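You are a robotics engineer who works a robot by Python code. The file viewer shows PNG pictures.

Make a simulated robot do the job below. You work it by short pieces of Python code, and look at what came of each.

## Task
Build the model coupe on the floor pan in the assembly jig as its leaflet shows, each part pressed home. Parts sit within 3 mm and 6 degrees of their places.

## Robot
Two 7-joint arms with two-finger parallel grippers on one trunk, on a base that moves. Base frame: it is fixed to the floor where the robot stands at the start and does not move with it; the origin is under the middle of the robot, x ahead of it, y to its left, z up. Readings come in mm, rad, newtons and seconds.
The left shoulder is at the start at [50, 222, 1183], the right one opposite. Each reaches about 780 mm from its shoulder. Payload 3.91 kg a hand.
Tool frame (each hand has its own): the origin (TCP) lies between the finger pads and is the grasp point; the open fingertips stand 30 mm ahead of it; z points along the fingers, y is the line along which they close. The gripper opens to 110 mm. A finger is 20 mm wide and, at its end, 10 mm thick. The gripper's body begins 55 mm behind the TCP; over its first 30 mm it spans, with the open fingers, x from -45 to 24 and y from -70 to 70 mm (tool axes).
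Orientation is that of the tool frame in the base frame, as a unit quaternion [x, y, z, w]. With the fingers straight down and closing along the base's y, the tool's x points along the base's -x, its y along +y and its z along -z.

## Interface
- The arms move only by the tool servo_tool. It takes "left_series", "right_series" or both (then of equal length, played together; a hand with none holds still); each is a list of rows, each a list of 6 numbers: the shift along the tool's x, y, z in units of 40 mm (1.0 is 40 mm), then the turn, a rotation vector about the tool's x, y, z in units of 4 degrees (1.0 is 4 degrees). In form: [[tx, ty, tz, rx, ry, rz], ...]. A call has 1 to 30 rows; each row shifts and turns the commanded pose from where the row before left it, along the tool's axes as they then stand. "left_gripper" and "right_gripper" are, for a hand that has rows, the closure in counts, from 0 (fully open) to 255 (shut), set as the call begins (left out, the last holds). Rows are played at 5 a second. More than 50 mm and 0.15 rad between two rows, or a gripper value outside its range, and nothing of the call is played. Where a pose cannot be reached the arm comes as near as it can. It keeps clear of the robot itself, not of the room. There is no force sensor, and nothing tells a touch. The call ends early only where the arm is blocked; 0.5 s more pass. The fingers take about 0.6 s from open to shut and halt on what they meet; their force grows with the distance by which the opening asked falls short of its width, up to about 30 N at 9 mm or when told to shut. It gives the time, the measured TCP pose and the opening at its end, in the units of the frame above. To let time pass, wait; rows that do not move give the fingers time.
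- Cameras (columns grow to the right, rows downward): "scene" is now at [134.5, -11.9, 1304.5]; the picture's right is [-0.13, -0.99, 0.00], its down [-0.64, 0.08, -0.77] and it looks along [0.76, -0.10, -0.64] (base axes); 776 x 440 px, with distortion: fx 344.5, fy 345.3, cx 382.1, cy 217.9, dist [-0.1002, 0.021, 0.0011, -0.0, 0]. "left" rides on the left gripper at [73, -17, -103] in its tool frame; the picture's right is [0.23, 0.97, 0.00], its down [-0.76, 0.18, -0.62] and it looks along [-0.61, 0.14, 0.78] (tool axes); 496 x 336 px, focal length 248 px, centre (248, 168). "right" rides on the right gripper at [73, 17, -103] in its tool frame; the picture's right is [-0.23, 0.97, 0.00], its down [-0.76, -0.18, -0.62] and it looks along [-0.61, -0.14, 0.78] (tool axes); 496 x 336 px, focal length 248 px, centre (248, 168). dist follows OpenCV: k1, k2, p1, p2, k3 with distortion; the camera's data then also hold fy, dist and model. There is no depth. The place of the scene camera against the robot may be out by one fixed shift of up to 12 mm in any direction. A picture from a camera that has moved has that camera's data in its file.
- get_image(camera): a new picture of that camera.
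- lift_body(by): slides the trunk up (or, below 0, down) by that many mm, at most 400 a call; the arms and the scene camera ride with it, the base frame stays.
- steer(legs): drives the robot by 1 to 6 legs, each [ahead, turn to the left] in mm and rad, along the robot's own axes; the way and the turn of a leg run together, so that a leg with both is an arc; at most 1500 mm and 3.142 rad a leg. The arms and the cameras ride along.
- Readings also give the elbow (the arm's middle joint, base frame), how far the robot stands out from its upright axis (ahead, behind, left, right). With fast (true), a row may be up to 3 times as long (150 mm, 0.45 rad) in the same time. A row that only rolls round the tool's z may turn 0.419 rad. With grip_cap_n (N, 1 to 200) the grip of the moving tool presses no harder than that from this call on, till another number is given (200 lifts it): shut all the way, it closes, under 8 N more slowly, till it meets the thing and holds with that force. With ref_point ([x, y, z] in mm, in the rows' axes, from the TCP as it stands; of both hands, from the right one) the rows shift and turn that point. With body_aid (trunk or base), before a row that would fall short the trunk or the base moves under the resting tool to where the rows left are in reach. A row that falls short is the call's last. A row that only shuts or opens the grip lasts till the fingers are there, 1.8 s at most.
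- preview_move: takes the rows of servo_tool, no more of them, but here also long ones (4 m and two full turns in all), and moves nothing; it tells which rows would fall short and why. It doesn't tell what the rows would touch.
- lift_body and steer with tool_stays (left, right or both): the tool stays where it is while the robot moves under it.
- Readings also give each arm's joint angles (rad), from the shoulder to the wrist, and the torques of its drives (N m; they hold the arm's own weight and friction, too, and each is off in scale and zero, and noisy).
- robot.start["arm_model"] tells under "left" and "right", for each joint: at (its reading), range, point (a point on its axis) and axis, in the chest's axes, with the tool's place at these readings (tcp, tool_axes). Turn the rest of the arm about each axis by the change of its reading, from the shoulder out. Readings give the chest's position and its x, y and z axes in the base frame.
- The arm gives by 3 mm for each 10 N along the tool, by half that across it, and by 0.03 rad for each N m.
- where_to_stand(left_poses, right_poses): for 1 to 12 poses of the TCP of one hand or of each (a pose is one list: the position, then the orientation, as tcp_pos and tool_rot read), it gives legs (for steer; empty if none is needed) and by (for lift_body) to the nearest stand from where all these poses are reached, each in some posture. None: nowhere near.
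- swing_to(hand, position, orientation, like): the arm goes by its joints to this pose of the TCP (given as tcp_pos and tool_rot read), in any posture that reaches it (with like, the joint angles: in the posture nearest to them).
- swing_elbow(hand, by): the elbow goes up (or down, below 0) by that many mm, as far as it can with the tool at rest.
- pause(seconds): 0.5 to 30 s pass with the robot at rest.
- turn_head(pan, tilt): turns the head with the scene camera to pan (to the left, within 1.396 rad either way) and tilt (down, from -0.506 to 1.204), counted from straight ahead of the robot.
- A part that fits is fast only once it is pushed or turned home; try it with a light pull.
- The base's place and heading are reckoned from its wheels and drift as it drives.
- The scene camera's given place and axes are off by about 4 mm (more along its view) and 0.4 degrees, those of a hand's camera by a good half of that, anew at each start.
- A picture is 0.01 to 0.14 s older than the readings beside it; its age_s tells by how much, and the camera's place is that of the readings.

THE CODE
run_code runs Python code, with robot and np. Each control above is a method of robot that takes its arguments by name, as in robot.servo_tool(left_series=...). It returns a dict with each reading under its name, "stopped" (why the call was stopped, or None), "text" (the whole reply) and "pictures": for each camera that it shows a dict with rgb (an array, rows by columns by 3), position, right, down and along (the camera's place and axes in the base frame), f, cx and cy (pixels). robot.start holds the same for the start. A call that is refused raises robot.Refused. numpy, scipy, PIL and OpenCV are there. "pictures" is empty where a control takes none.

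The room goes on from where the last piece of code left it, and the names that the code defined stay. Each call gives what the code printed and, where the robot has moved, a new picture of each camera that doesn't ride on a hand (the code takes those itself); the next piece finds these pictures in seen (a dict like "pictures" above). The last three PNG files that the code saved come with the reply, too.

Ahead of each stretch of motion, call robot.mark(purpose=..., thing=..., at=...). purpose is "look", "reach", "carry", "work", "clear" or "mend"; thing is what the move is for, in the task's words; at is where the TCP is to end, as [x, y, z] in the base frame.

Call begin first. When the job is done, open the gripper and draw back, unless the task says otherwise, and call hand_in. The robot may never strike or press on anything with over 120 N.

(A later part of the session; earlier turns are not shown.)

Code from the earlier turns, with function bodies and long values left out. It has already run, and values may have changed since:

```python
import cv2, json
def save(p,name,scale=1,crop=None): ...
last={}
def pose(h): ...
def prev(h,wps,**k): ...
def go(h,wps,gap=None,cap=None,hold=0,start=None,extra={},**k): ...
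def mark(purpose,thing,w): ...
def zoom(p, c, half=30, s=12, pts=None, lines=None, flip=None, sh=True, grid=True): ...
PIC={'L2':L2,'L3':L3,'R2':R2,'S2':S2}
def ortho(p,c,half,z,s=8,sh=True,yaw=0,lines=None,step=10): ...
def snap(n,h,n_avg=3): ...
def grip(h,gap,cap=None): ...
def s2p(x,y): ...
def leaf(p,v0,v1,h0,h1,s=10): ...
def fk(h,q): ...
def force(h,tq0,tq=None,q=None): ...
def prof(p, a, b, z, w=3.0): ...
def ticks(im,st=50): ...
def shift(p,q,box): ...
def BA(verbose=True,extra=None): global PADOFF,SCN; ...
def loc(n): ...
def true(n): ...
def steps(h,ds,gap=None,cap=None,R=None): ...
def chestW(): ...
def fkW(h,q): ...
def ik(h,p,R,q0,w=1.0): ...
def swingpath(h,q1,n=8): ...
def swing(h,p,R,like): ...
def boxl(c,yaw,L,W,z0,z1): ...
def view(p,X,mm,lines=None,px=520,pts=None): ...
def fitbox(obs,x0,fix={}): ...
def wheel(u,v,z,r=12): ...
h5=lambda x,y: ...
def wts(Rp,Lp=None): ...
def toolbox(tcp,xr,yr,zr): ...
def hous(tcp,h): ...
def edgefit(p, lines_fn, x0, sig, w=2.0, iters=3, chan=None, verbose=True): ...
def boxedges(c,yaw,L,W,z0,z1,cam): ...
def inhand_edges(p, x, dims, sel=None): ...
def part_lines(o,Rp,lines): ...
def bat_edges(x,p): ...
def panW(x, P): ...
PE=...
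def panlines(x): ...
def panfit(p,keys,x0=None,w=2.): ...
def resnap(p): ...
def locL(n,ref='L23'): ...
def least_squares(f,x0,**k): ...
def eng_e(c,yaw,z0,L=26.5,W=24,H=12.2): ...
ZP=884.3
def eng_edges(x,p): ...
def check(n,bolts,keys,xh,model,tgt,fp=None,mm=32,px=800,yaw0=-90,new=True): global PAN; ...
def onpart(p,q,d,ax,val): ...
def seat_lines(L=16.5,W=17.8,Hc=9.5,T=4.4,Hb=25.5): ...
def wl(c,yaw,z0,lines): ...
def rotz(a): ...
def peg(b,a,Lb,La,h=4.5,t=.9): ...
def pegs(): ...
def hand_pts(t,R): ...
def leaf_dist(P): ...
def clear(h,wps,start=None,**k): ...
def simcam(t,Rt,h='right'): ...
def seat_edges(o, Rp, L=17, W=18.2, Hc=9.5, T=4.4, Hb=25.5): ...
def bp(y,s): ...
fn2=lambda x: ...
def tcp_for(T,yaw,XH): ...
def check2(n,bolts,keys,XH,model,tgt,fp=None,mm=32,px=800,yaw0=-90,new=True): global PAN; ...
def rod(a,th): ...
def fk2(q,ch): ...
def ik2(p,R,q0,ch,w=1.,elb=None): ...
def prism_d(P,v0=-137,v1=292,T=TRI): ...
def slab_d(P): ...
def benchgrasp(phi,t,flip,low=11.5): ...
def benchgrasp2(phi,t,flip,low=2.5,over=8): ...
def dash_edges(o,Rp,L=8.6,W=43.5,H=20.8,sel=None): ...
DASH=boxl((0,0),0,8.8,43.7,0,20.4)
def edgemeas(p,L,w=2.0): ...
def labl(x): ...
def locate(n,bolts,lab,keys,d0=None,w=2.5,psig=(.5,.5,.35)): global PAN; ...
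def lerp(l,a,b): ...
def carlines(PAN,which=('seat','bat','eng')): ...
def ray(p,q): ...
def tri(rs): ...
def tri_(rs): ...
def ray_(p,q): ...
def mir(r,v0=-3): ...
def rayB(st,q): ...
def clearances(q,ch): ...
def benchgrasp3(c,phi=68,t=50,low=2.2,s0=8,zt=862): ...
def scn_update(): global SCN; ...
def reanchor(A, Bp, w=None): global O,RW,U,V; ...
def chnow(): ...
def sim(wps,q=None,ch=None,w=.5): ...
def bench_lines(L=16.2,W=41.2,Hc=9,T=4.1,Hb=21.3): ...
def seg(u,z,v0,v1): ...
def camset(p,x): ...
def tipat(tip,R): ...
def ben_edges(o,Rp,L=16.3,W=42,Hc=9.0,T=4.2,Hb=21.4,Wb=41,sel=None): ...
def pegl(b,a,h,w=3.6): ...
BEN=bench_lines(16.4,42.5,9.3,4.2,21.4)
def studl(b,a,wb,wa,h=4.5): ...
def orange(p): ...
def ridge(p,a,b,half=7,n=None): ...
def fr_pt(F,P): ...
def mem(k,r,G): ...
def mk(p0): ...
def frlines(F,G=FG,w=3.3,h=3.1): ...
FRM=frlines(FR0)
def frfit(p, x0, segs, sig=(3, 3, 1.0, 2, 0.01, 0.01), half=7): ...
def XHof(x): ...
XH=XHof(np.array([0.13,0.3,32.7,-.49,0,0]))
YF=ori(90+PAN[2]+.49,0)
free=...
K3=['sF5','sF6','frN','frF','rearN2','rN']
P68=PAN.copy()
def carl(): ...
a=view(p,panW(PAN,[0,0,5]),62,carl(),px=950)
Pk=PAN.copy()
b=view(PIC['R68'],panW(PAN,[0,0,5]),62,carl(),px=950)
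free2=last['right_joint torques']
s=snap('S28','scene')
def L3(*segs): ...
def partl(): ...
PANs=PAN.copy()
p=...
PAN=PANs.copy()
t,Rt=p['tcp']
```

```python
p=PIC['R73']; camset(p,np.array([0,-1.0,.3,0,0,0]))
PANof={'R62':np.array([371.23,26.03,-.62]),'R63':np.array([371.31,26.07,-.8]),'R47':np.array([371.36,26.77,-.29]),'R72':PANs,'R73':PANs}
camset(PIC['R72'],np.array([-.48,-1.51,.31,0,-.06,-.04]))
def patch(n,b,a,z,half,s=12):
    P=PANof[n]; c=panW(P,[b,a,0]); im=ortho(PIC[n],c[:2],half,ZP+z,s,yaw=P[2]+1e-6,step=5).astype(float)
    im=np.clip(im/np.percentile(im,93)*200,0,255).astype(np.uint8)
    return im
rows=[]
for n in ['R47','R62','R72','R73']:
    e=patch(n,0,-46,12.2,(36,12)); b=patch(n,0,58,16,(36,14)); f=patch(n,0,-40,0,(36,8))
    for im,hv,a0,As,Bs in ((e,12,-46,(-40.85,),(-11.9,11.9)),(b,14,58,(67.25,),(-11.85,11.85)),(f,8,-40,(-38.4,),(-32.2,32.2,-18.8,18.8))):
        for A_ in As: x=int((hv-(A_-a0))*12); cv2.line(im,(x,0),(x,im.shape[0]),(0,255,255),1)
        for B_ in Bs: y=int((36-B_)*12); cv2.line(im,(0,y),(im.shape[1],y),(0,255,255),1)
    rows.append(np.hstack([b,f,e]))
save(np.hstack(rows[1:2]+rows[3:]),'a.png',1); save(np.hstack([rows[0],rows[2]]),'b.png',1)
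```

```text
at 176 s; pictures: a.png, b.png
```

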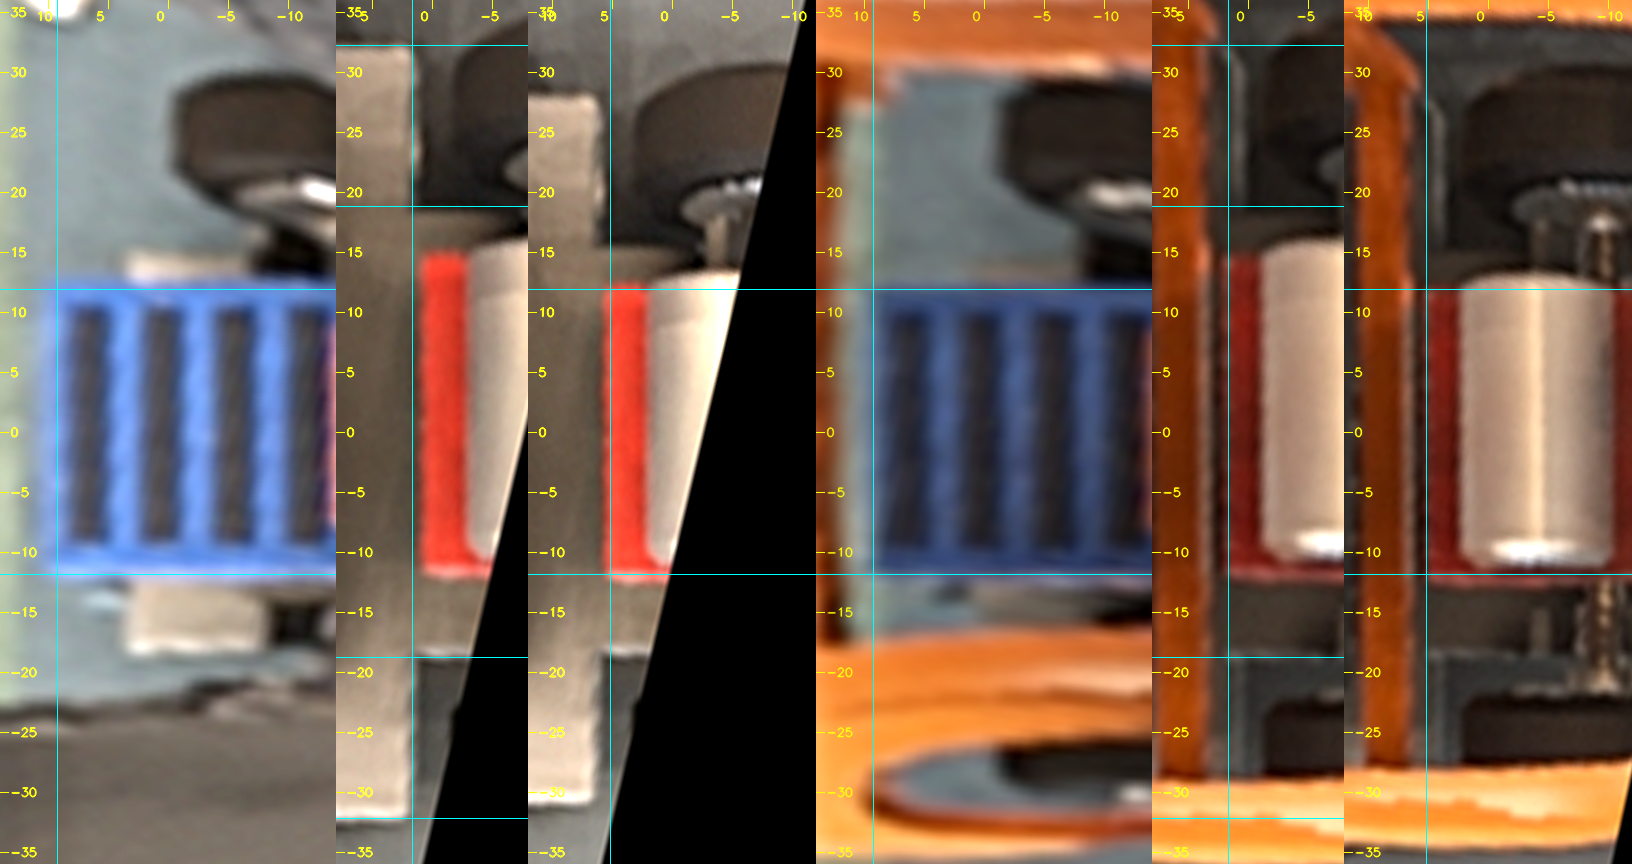

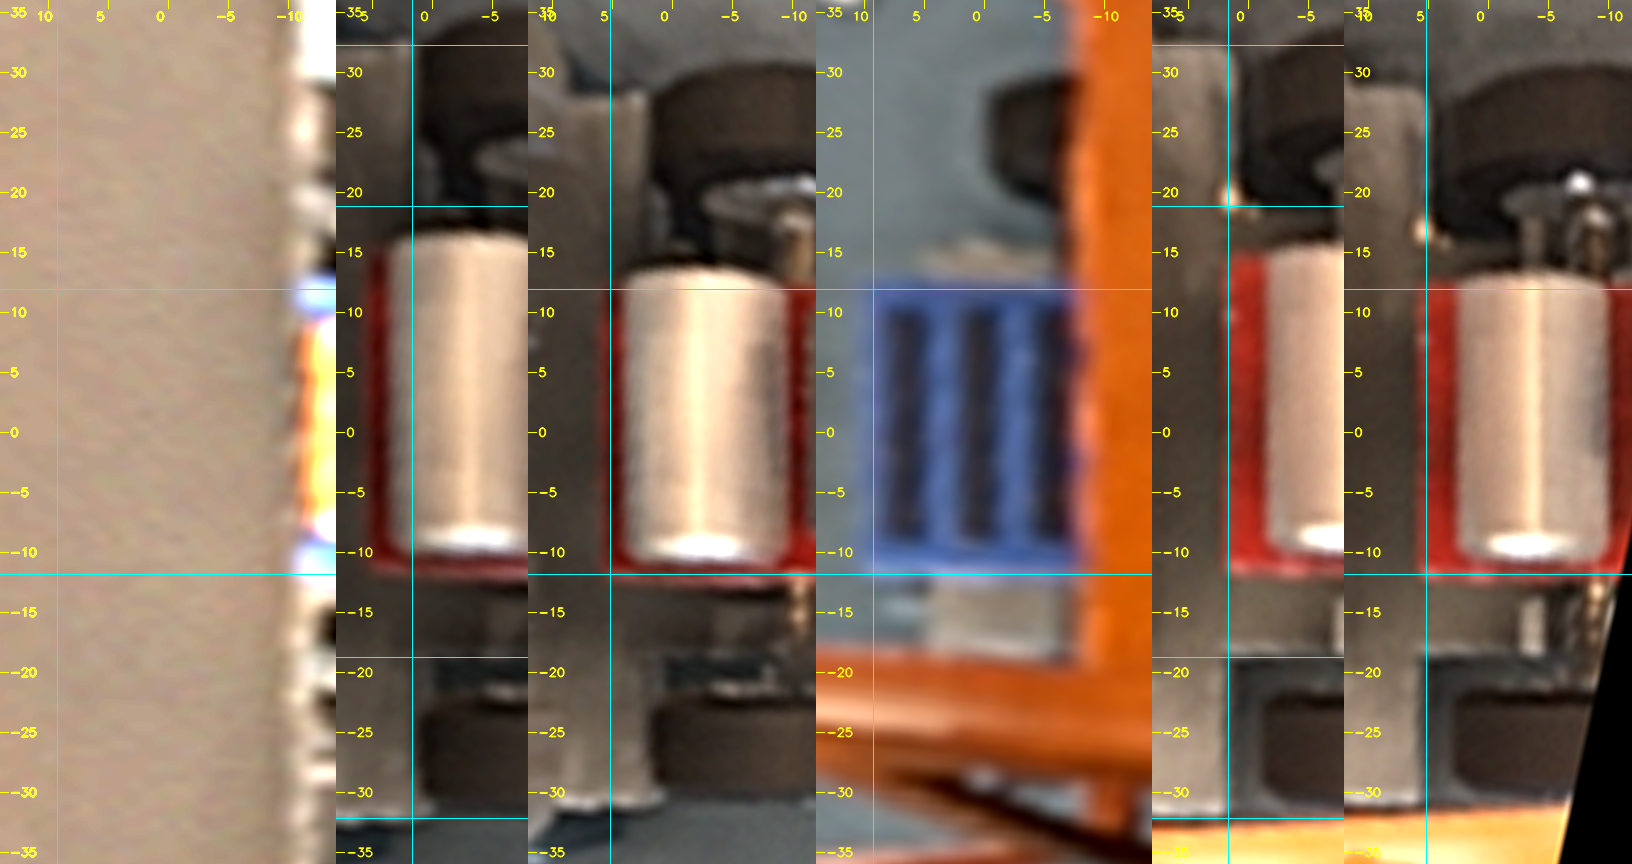

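```python
camset(p,np.array([.35,-.65,.3,0,0,0]))
p,im,need=check2('R73',None,None,XH,FRM,[0,5.4,0],None,new=False)
steps('right',[[-.1,1.1,-1.2],[0,0,-2.2],[0,0,-2.0],[0,0,-2.0],[0,0,-2.0]],R=YF)
print(force('right',free2))
p=snap('R74','right'); s=snap('S29','scene'); p['tcp0']=p['tcp']; camset(p,np.array([.35,-.65,.3,0,0,0])); PANof['R74']=PANs
check2('R74',None,None,XH,FRM,[0,5.4,0],None,new=False)
def patches(n):
    e=patch(n,0,-46,12.2,(36,12)); b=patch(n,0,58,16,(36,14)); f=patch(n,0,-40,0,(36,8))
    for im,hv,a0,As,Bs in ((e,12,-46,(-40.85,),(-11.9,11.9)),(b,14,58,(67.25,),(-11.85,11.85)),(f,8,-40,(-38.4,),(-32.2,32.2,-18.8,18.8))):
        for A_ in As: x=int((hv-(A_-a0))*12); cv2.line(im,(x,0),(x,im.shape[0]),(0,255,255),1)
        for B_ in Bs: y=int((36-B_)*12); cv2.line(im,(0,y),(im.shape[1],y),(0,255,255),1)
    return np.hstack([b,f,e])
save(np.hstack([patches('R62'),patches('R74')]),'a.png',1)
save(view(p,panW(PAN,[0,-8,5]),70,px=1000),'b.png',1)
save(view(s,[372,26,895],100,px=900),'c.png',1)
```

```text
part base [371.79  30.68 891.8 ] [-90.46   0.11   0.23] target [371.46  31.66 884.3 ] NEED [-0.33  0.98 -7.5 ] dyaw -0.24
right W [371.628  32.314 917.1  ] yaw 90.04 pitch -0.02 roll -0.16 gap 62.3 stopped None t 177.7 q [1.279, 0.867, -1.651, 1.974, 1.274, -1.374, 0.443] elb [ 471.146 -224.803 1167.6  ]
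   asked [-0.1  1.1 -9.4] moved [ 0.   0.9 -7.1] tq [11.37, 1.47, 3.29, 1.17, 0.02, 0.38, 0.0]
(array([-0.4, -1.3,  4.6]), array([-0.28,  0.51,  0.18,  0.19,  0.02,  0.04,  0.01]))
part base [371.77  31.52 884.7 ] [-90.48  -0.01   0.16] target [371.46  31.66 884.3 ] NEED [-0.31  0.13 -0.4 ] dyaw -0.22
at 178 s; pictures: scene, a.png, b.png, c.png
```

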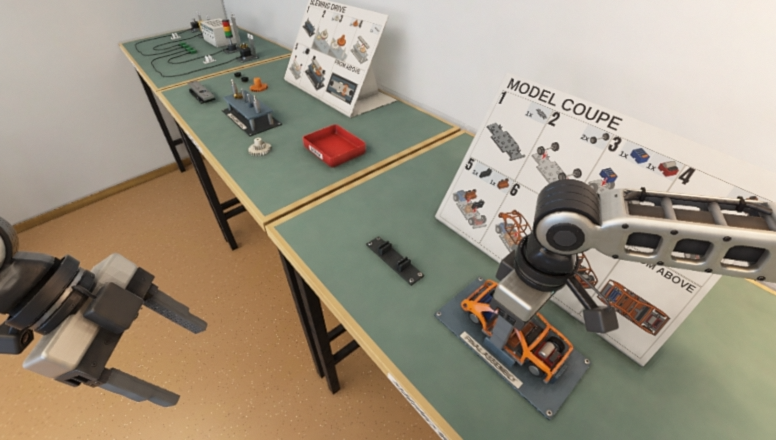

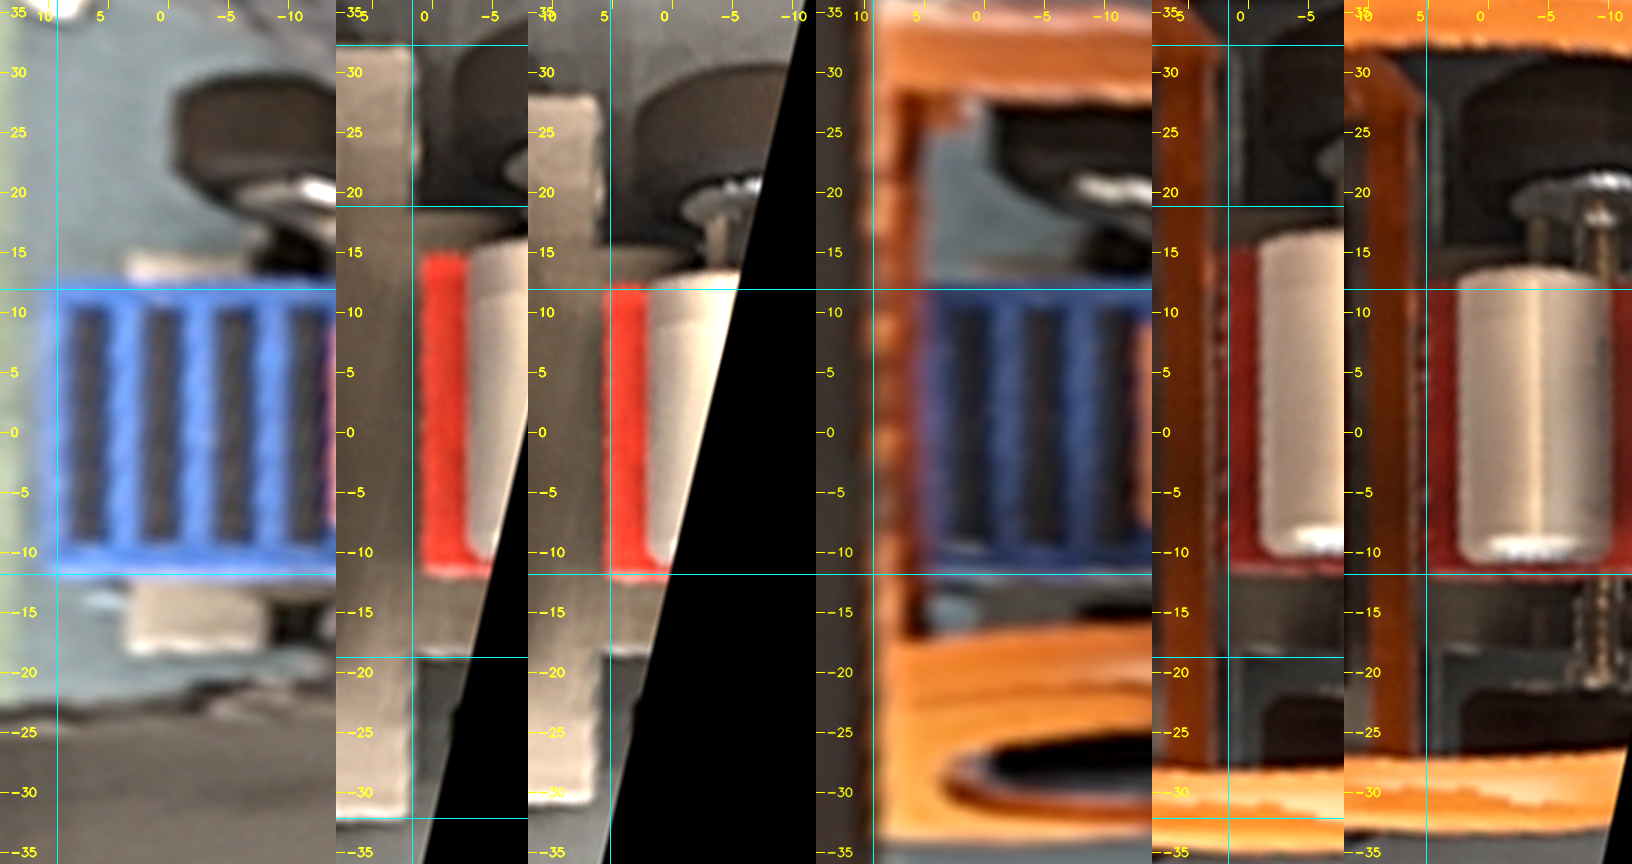

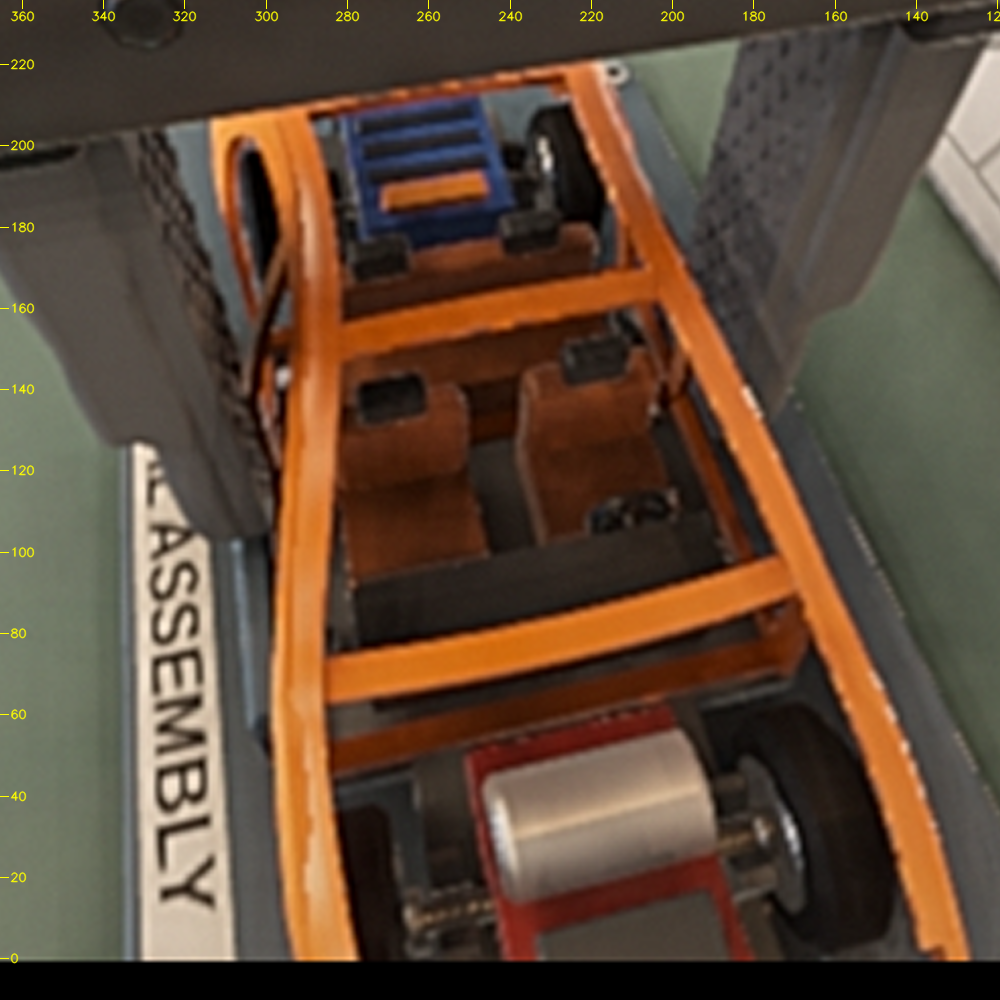

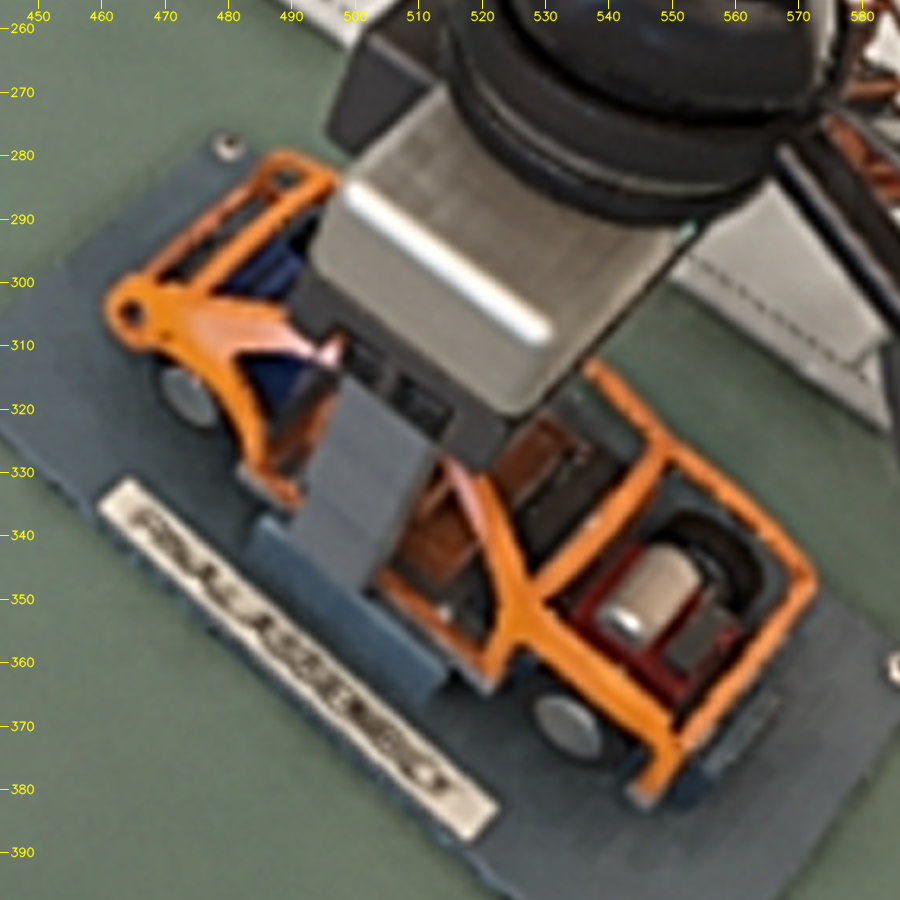

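```python
mark('work','body frame',pose('right')[0]+[0,0,-.4])
steps('right',[[0,0,-2.8],[0,0,-2.8],[0,0,-2.8]],R=YF)
print(force('right',free2))
p=snap('R75','right'); s=snap('S30','scene'); a=PIC['R74']
def rep(a,p): print('frame',shift(a,p,(280,140,312,205)),shift(a,p,(175,70,280,96)),'seats',shift(a,p,(205,112,280,152)),'batt',shift(a,p,(240,182,282,206)),'eng',shift(a,p,(185,8,250,58)),'label',shift(a,p,(308,14,335,100)))
rep(a,p)
save(np.hstack([zoom(a,(240,110),110,4),zoom(p,(240,110),110,4)]),'a.png',1)
```

```text
right W [371.507  32.24  916.8  ] yaw 89.95 pitch 0.21 roll -0.27 gap 62.3 stopped None t 178.5 q [1.274, 0.867, -1.648, 1.97, 1.269, -1.37, 0.442] elb [ 473.026 -228.872 1168.9  ]
   asked [ 0.   0.  -8.4] moved [-0.1 -0.1 -0.3] tq [4.45, 0.1, 0.34, -0.34, -0.4, 1.11, 0.05]
(array([-3. , -4.3, 23.6]), array([-1.76,  0.12,  1.32,  0.17, -0.16, -0.04,  0.06]))
frame [-0.18  0.18] [-0.07  0.44] seats [0.02 0.48] batt [-0.09 -0.06] eng [-0.37  0.21] label [ 0.24 -0.27]
at 179 s; pictures: scene, a.png
```

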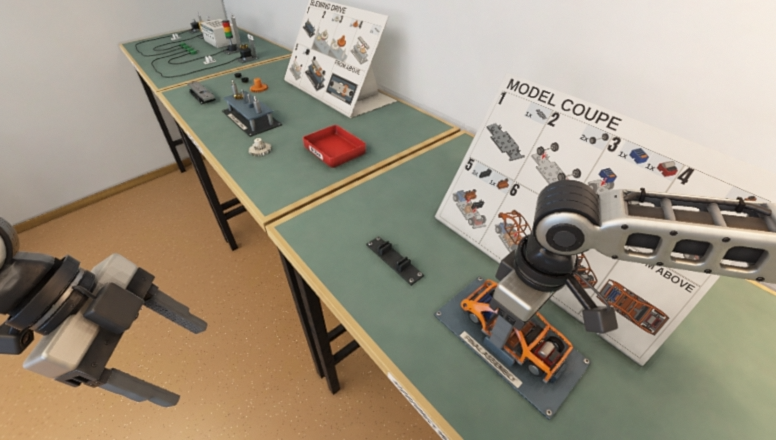

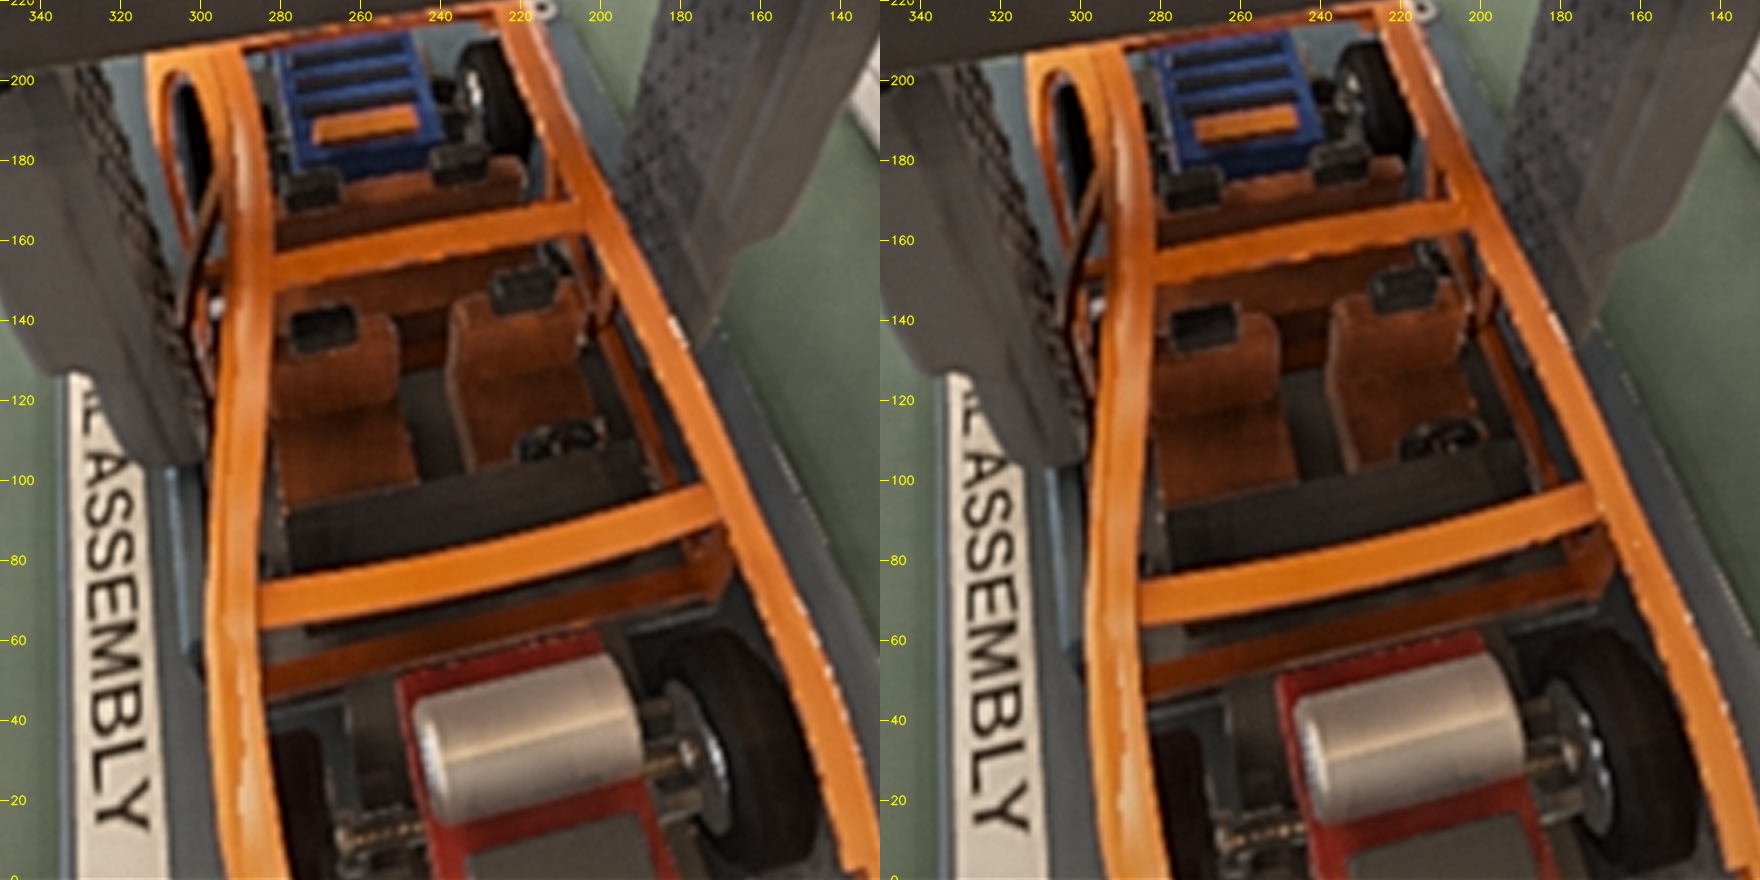

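```python
mark('work','body frame',pose('right')[0]+[0,0,2.2])
steps('right',[[0,0,5.2],[0,0,5.0],[0,0,3.3]],R=YF)
print(force('right',free2))
p=snap('R76','right'); s=snap('S31','scene'); a=PIC['R75']
rep(a,p)
print('scene: front wheel',shift(PIC['S30'],s,(526,362,545,380)),'rear wheel',shift(PIC['S30'],s,(468,312,481,325)),'label',shift(PIC['S30'],s,(462,332,522,388)))
save(np.hstack([zoom(a,(240,110),110,4),zoom(p,(240,110),110,4)]),'a.png',1)
```

```text
right W [371.045  32.457 919.2  ] yaw 89.95 pitch -0.02 roll -0.16 gap 62.3 stopped None t 179.5 q [1.279, 0.873, -1.642, 1.981, 1.274, -1.379, 0.445] elb [ 472.79 -231.08 1168.1 ]
   asked [ 0.   0.  13.5] moved [-0.5  0.2  2.4] tq [14.49, 2.32, 4.42, 1.24, 0.01, -0.06, -0.01]
(array([-0. ,  0.9, -3. ]), array([ 0.45,  0.52, -0.35,  0.06,  0.14,  0.07,  0.  ]))
frame [-0.02  0.03] [0.05 0.1 ] seats [0.05 0.03] batt [ 0.17 -0.04] eng [-0.02  0.04] label [-1.45 -0.79]
scene: front wheel [ 1.29 -0.27] rear wheel [ 0.66 -0.39] label [0.57 0.35]
at 179 s; pictures: scene, a.png
```

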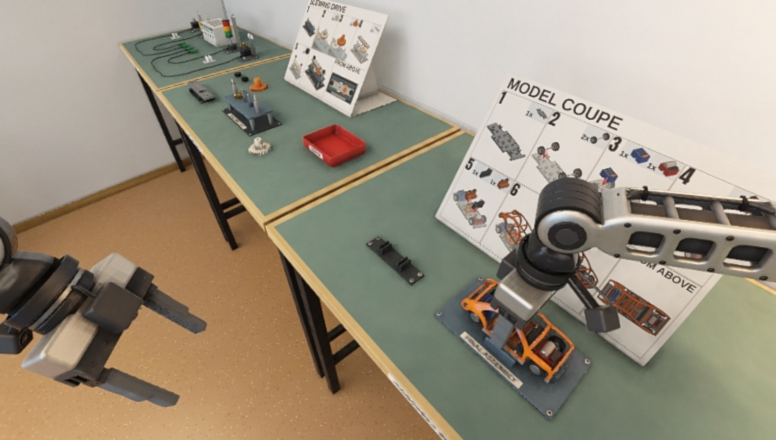

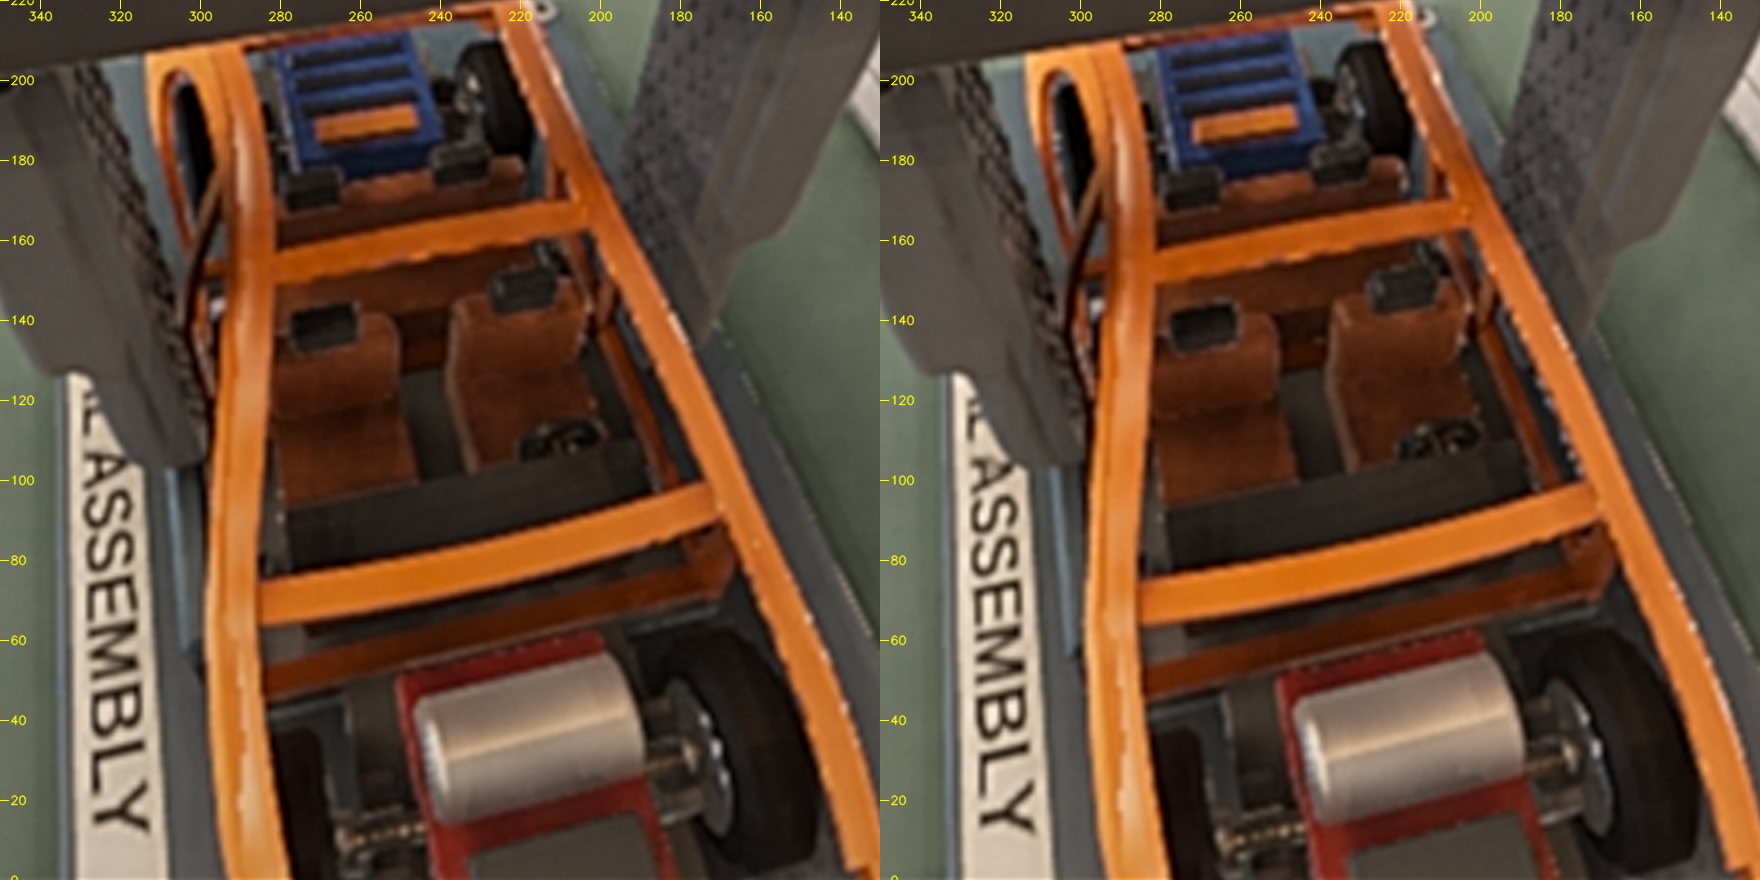

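```python
END=np.array([382,-60,1020.])
mark('clear','body frame',END)
steps('right',[[0,0,-2.0],[0,0,-1.8]],R=YF); print(force('right',free2))
p=snap('R77','right'); rep(PIC['R74'],p)
grip('right',92)
p0=pose('right')[0]
wps=[(p0+[0,0,62],YF),(END,YF)]
print(prev('right',wps))
go('right',wps)
p=snap('R78','right'); s=snap('S32','scene')
save(view(s,[372,26,895],105,px=1000),'a.png',1)
save(view(p,[372,26,895],105,px=1000),'b.png',1)
```

```text
right W [370.605  33.596 915.5  ] yaw 89.95 pitch 0.14 roll -0.18 gap 62.3 stopped None t 180.2 q [1.274, 0.871, -1.646, 1.977, 1.265, -1.372, 0.447] elb [ 472.882 -229.455 1166.5  ]
   asked [ 0.   0.  -3.8] moved [-0.4  1.1 -3.7] tq [12.5, 2.02, 4.11, 1.27, -0.16, 0.27, -0.05]
(array([-0.9, -0.4,  1.6]), array([-0.32,  0.72,  0.17,  0.35,  0.  ,  0.06, -0.04]))
frame [-0.19  0.2 ] [-0.08  0.55] seats [0.11 0.51] batt [ 0.   -0.05] eng [-0.33  0.16] label [-0.13 -0.31]
right W [370.605  33.596 915.1  ] yaw 89.95 pitch 0.14 roll -0.18 gap 92.3 stopped None t 180.8 q [1.272, 0.871, -1.646, 1.977, 1.264, -1.37, 0.447] elb [ 471.383 -230.939 1166.9  ]
every row is in reach
right W [ 381.692  -60.086 1022.   ] yaw 89.54 pitch -0.07 roll 0.09 gap 92.3 stopped None t 182.5 q [1.457, 1.26, -1.522, 2.32, 1.506, -1.55, 0.368] elb [ 469.129 -339.869 1218.8  ]
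   err [-0.308 -0.086  2.   ] [-0.071  0.09  -0.351] rows 6 tq [9.69, 0.92, 3.63, 0.05, 0.06, -0.08, 0.06]
at 182 s; pictures: scene, a.png, b.png
```

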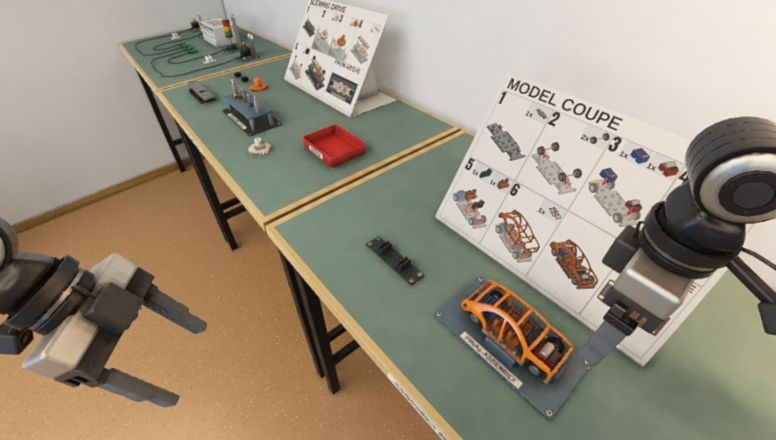

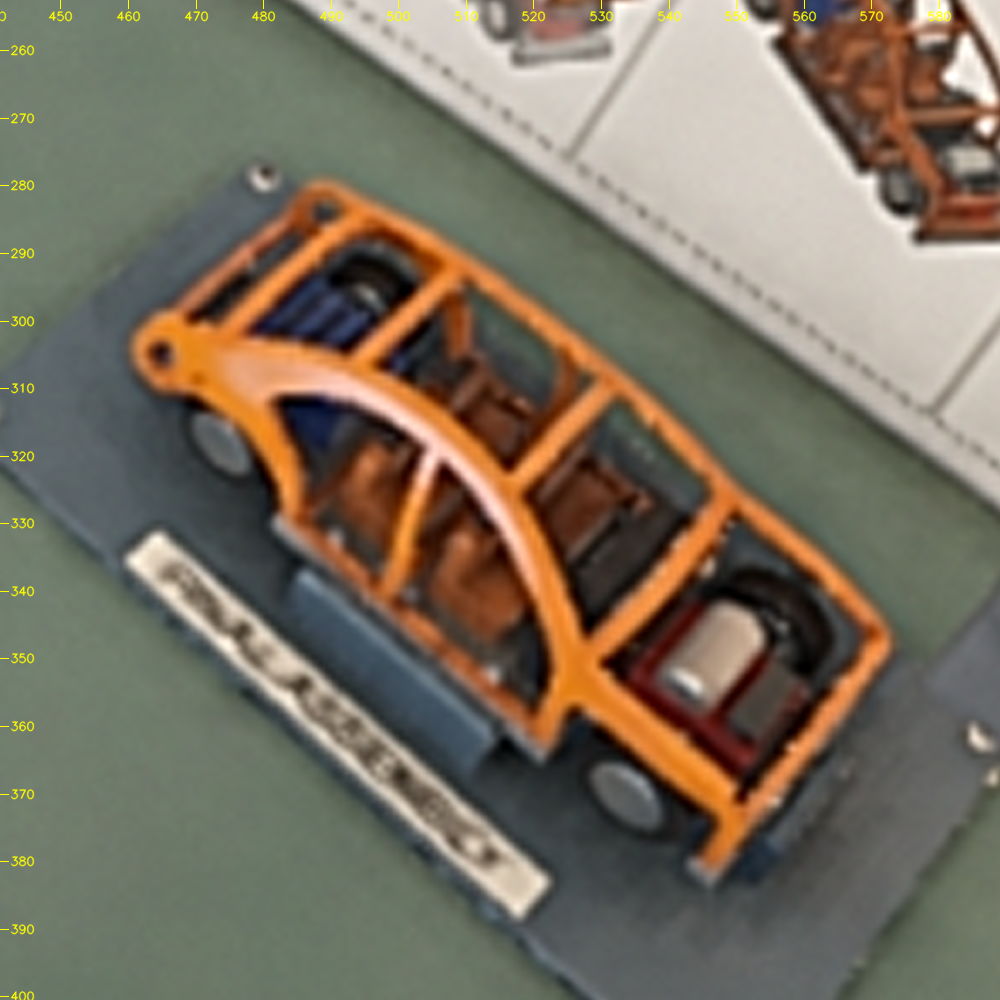

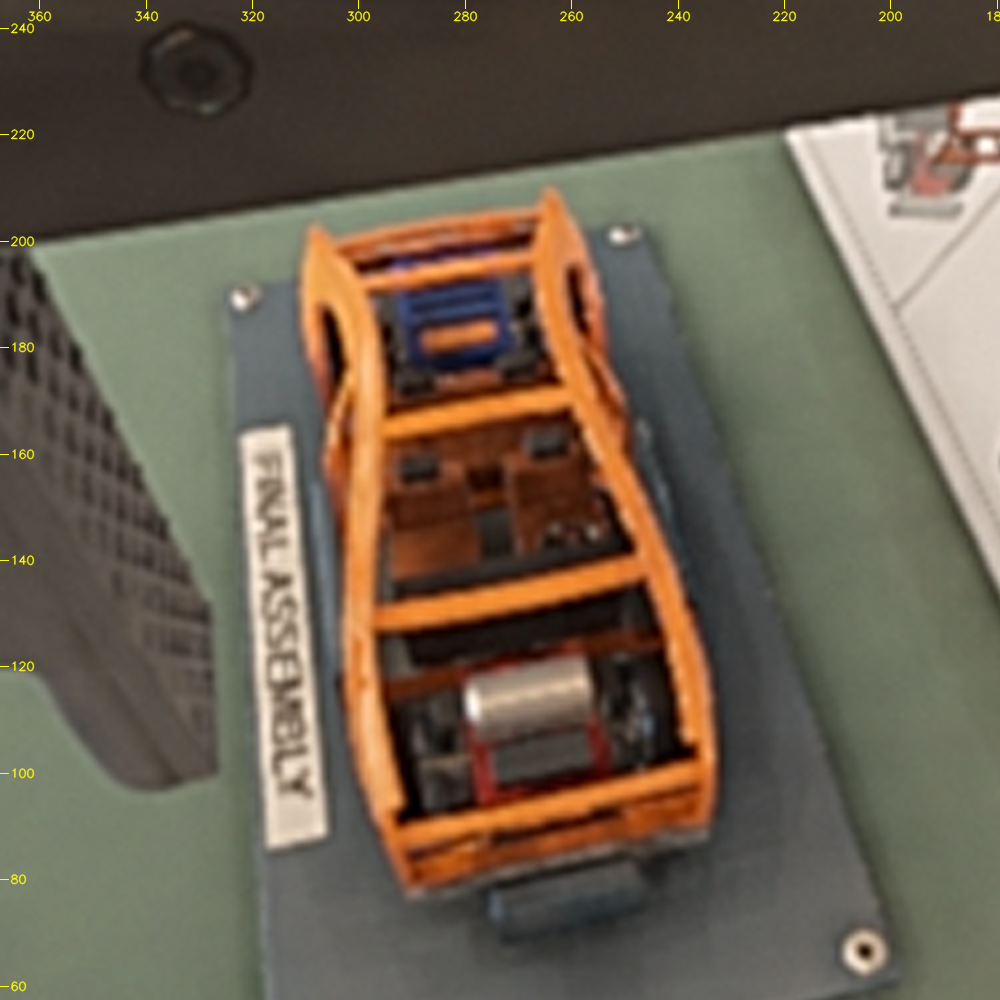

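```python
from PIL import Image
for cam in ["scene","right"]:
    r = robot.get_image(camera=cam)
    p = r["pictures"][cam]
    im = Image.fromarray(p["rgb"])
    im = im.resize((im.width*2, im.height*2), Image.LANCZOS)
    im.save(f"final_{cam}.png")
print(r["text"][:1500])
```

```text
taken
at 182 s; pictures: final_scene.png, final_right.png
```

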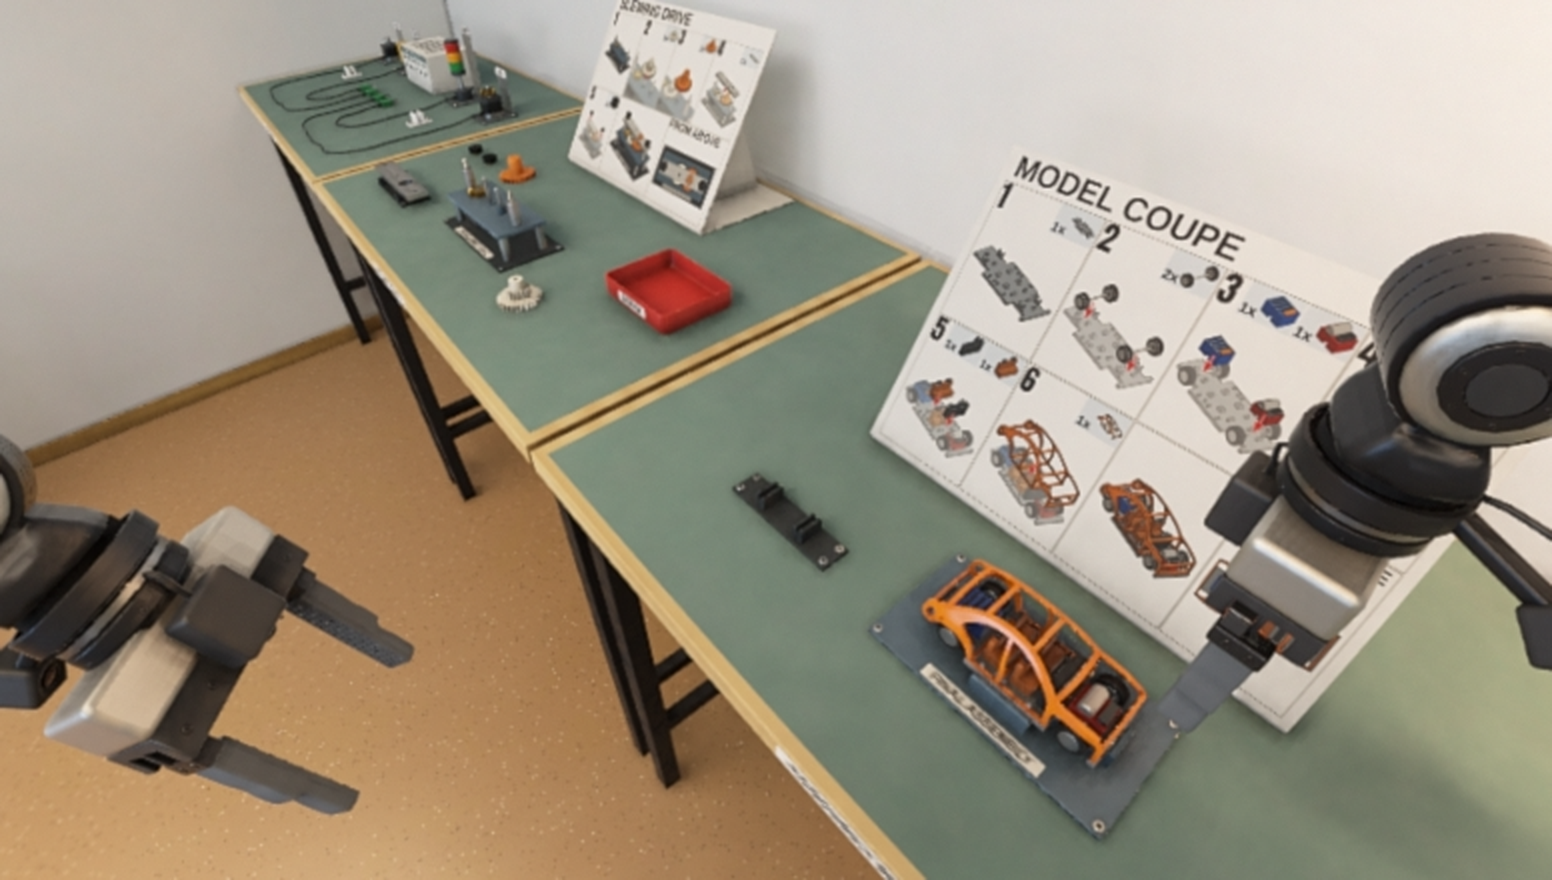

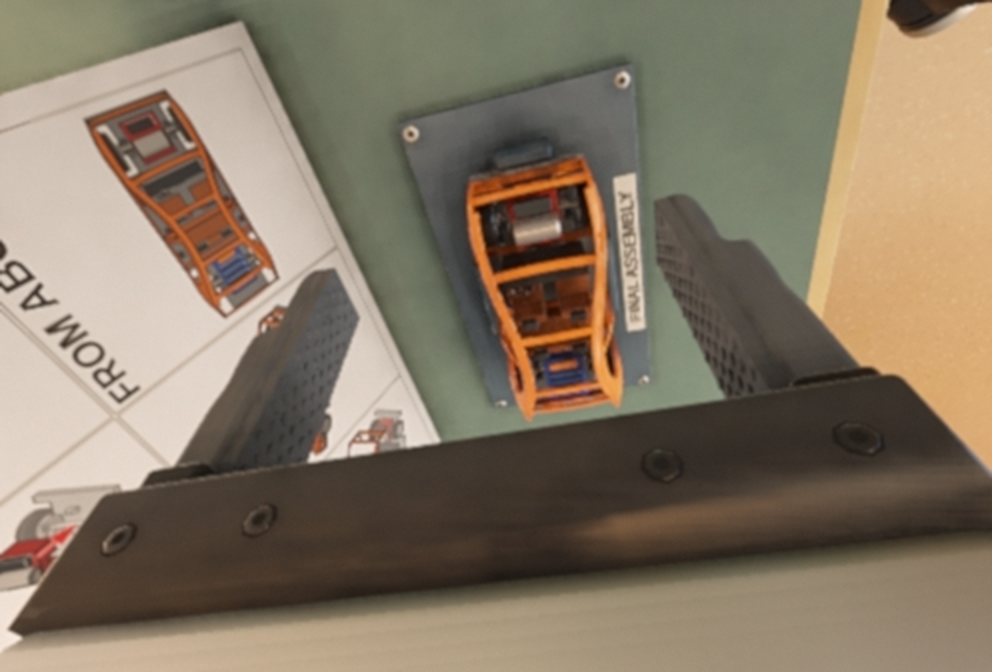

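Request:
hand_in()

```text
Handed in.
```

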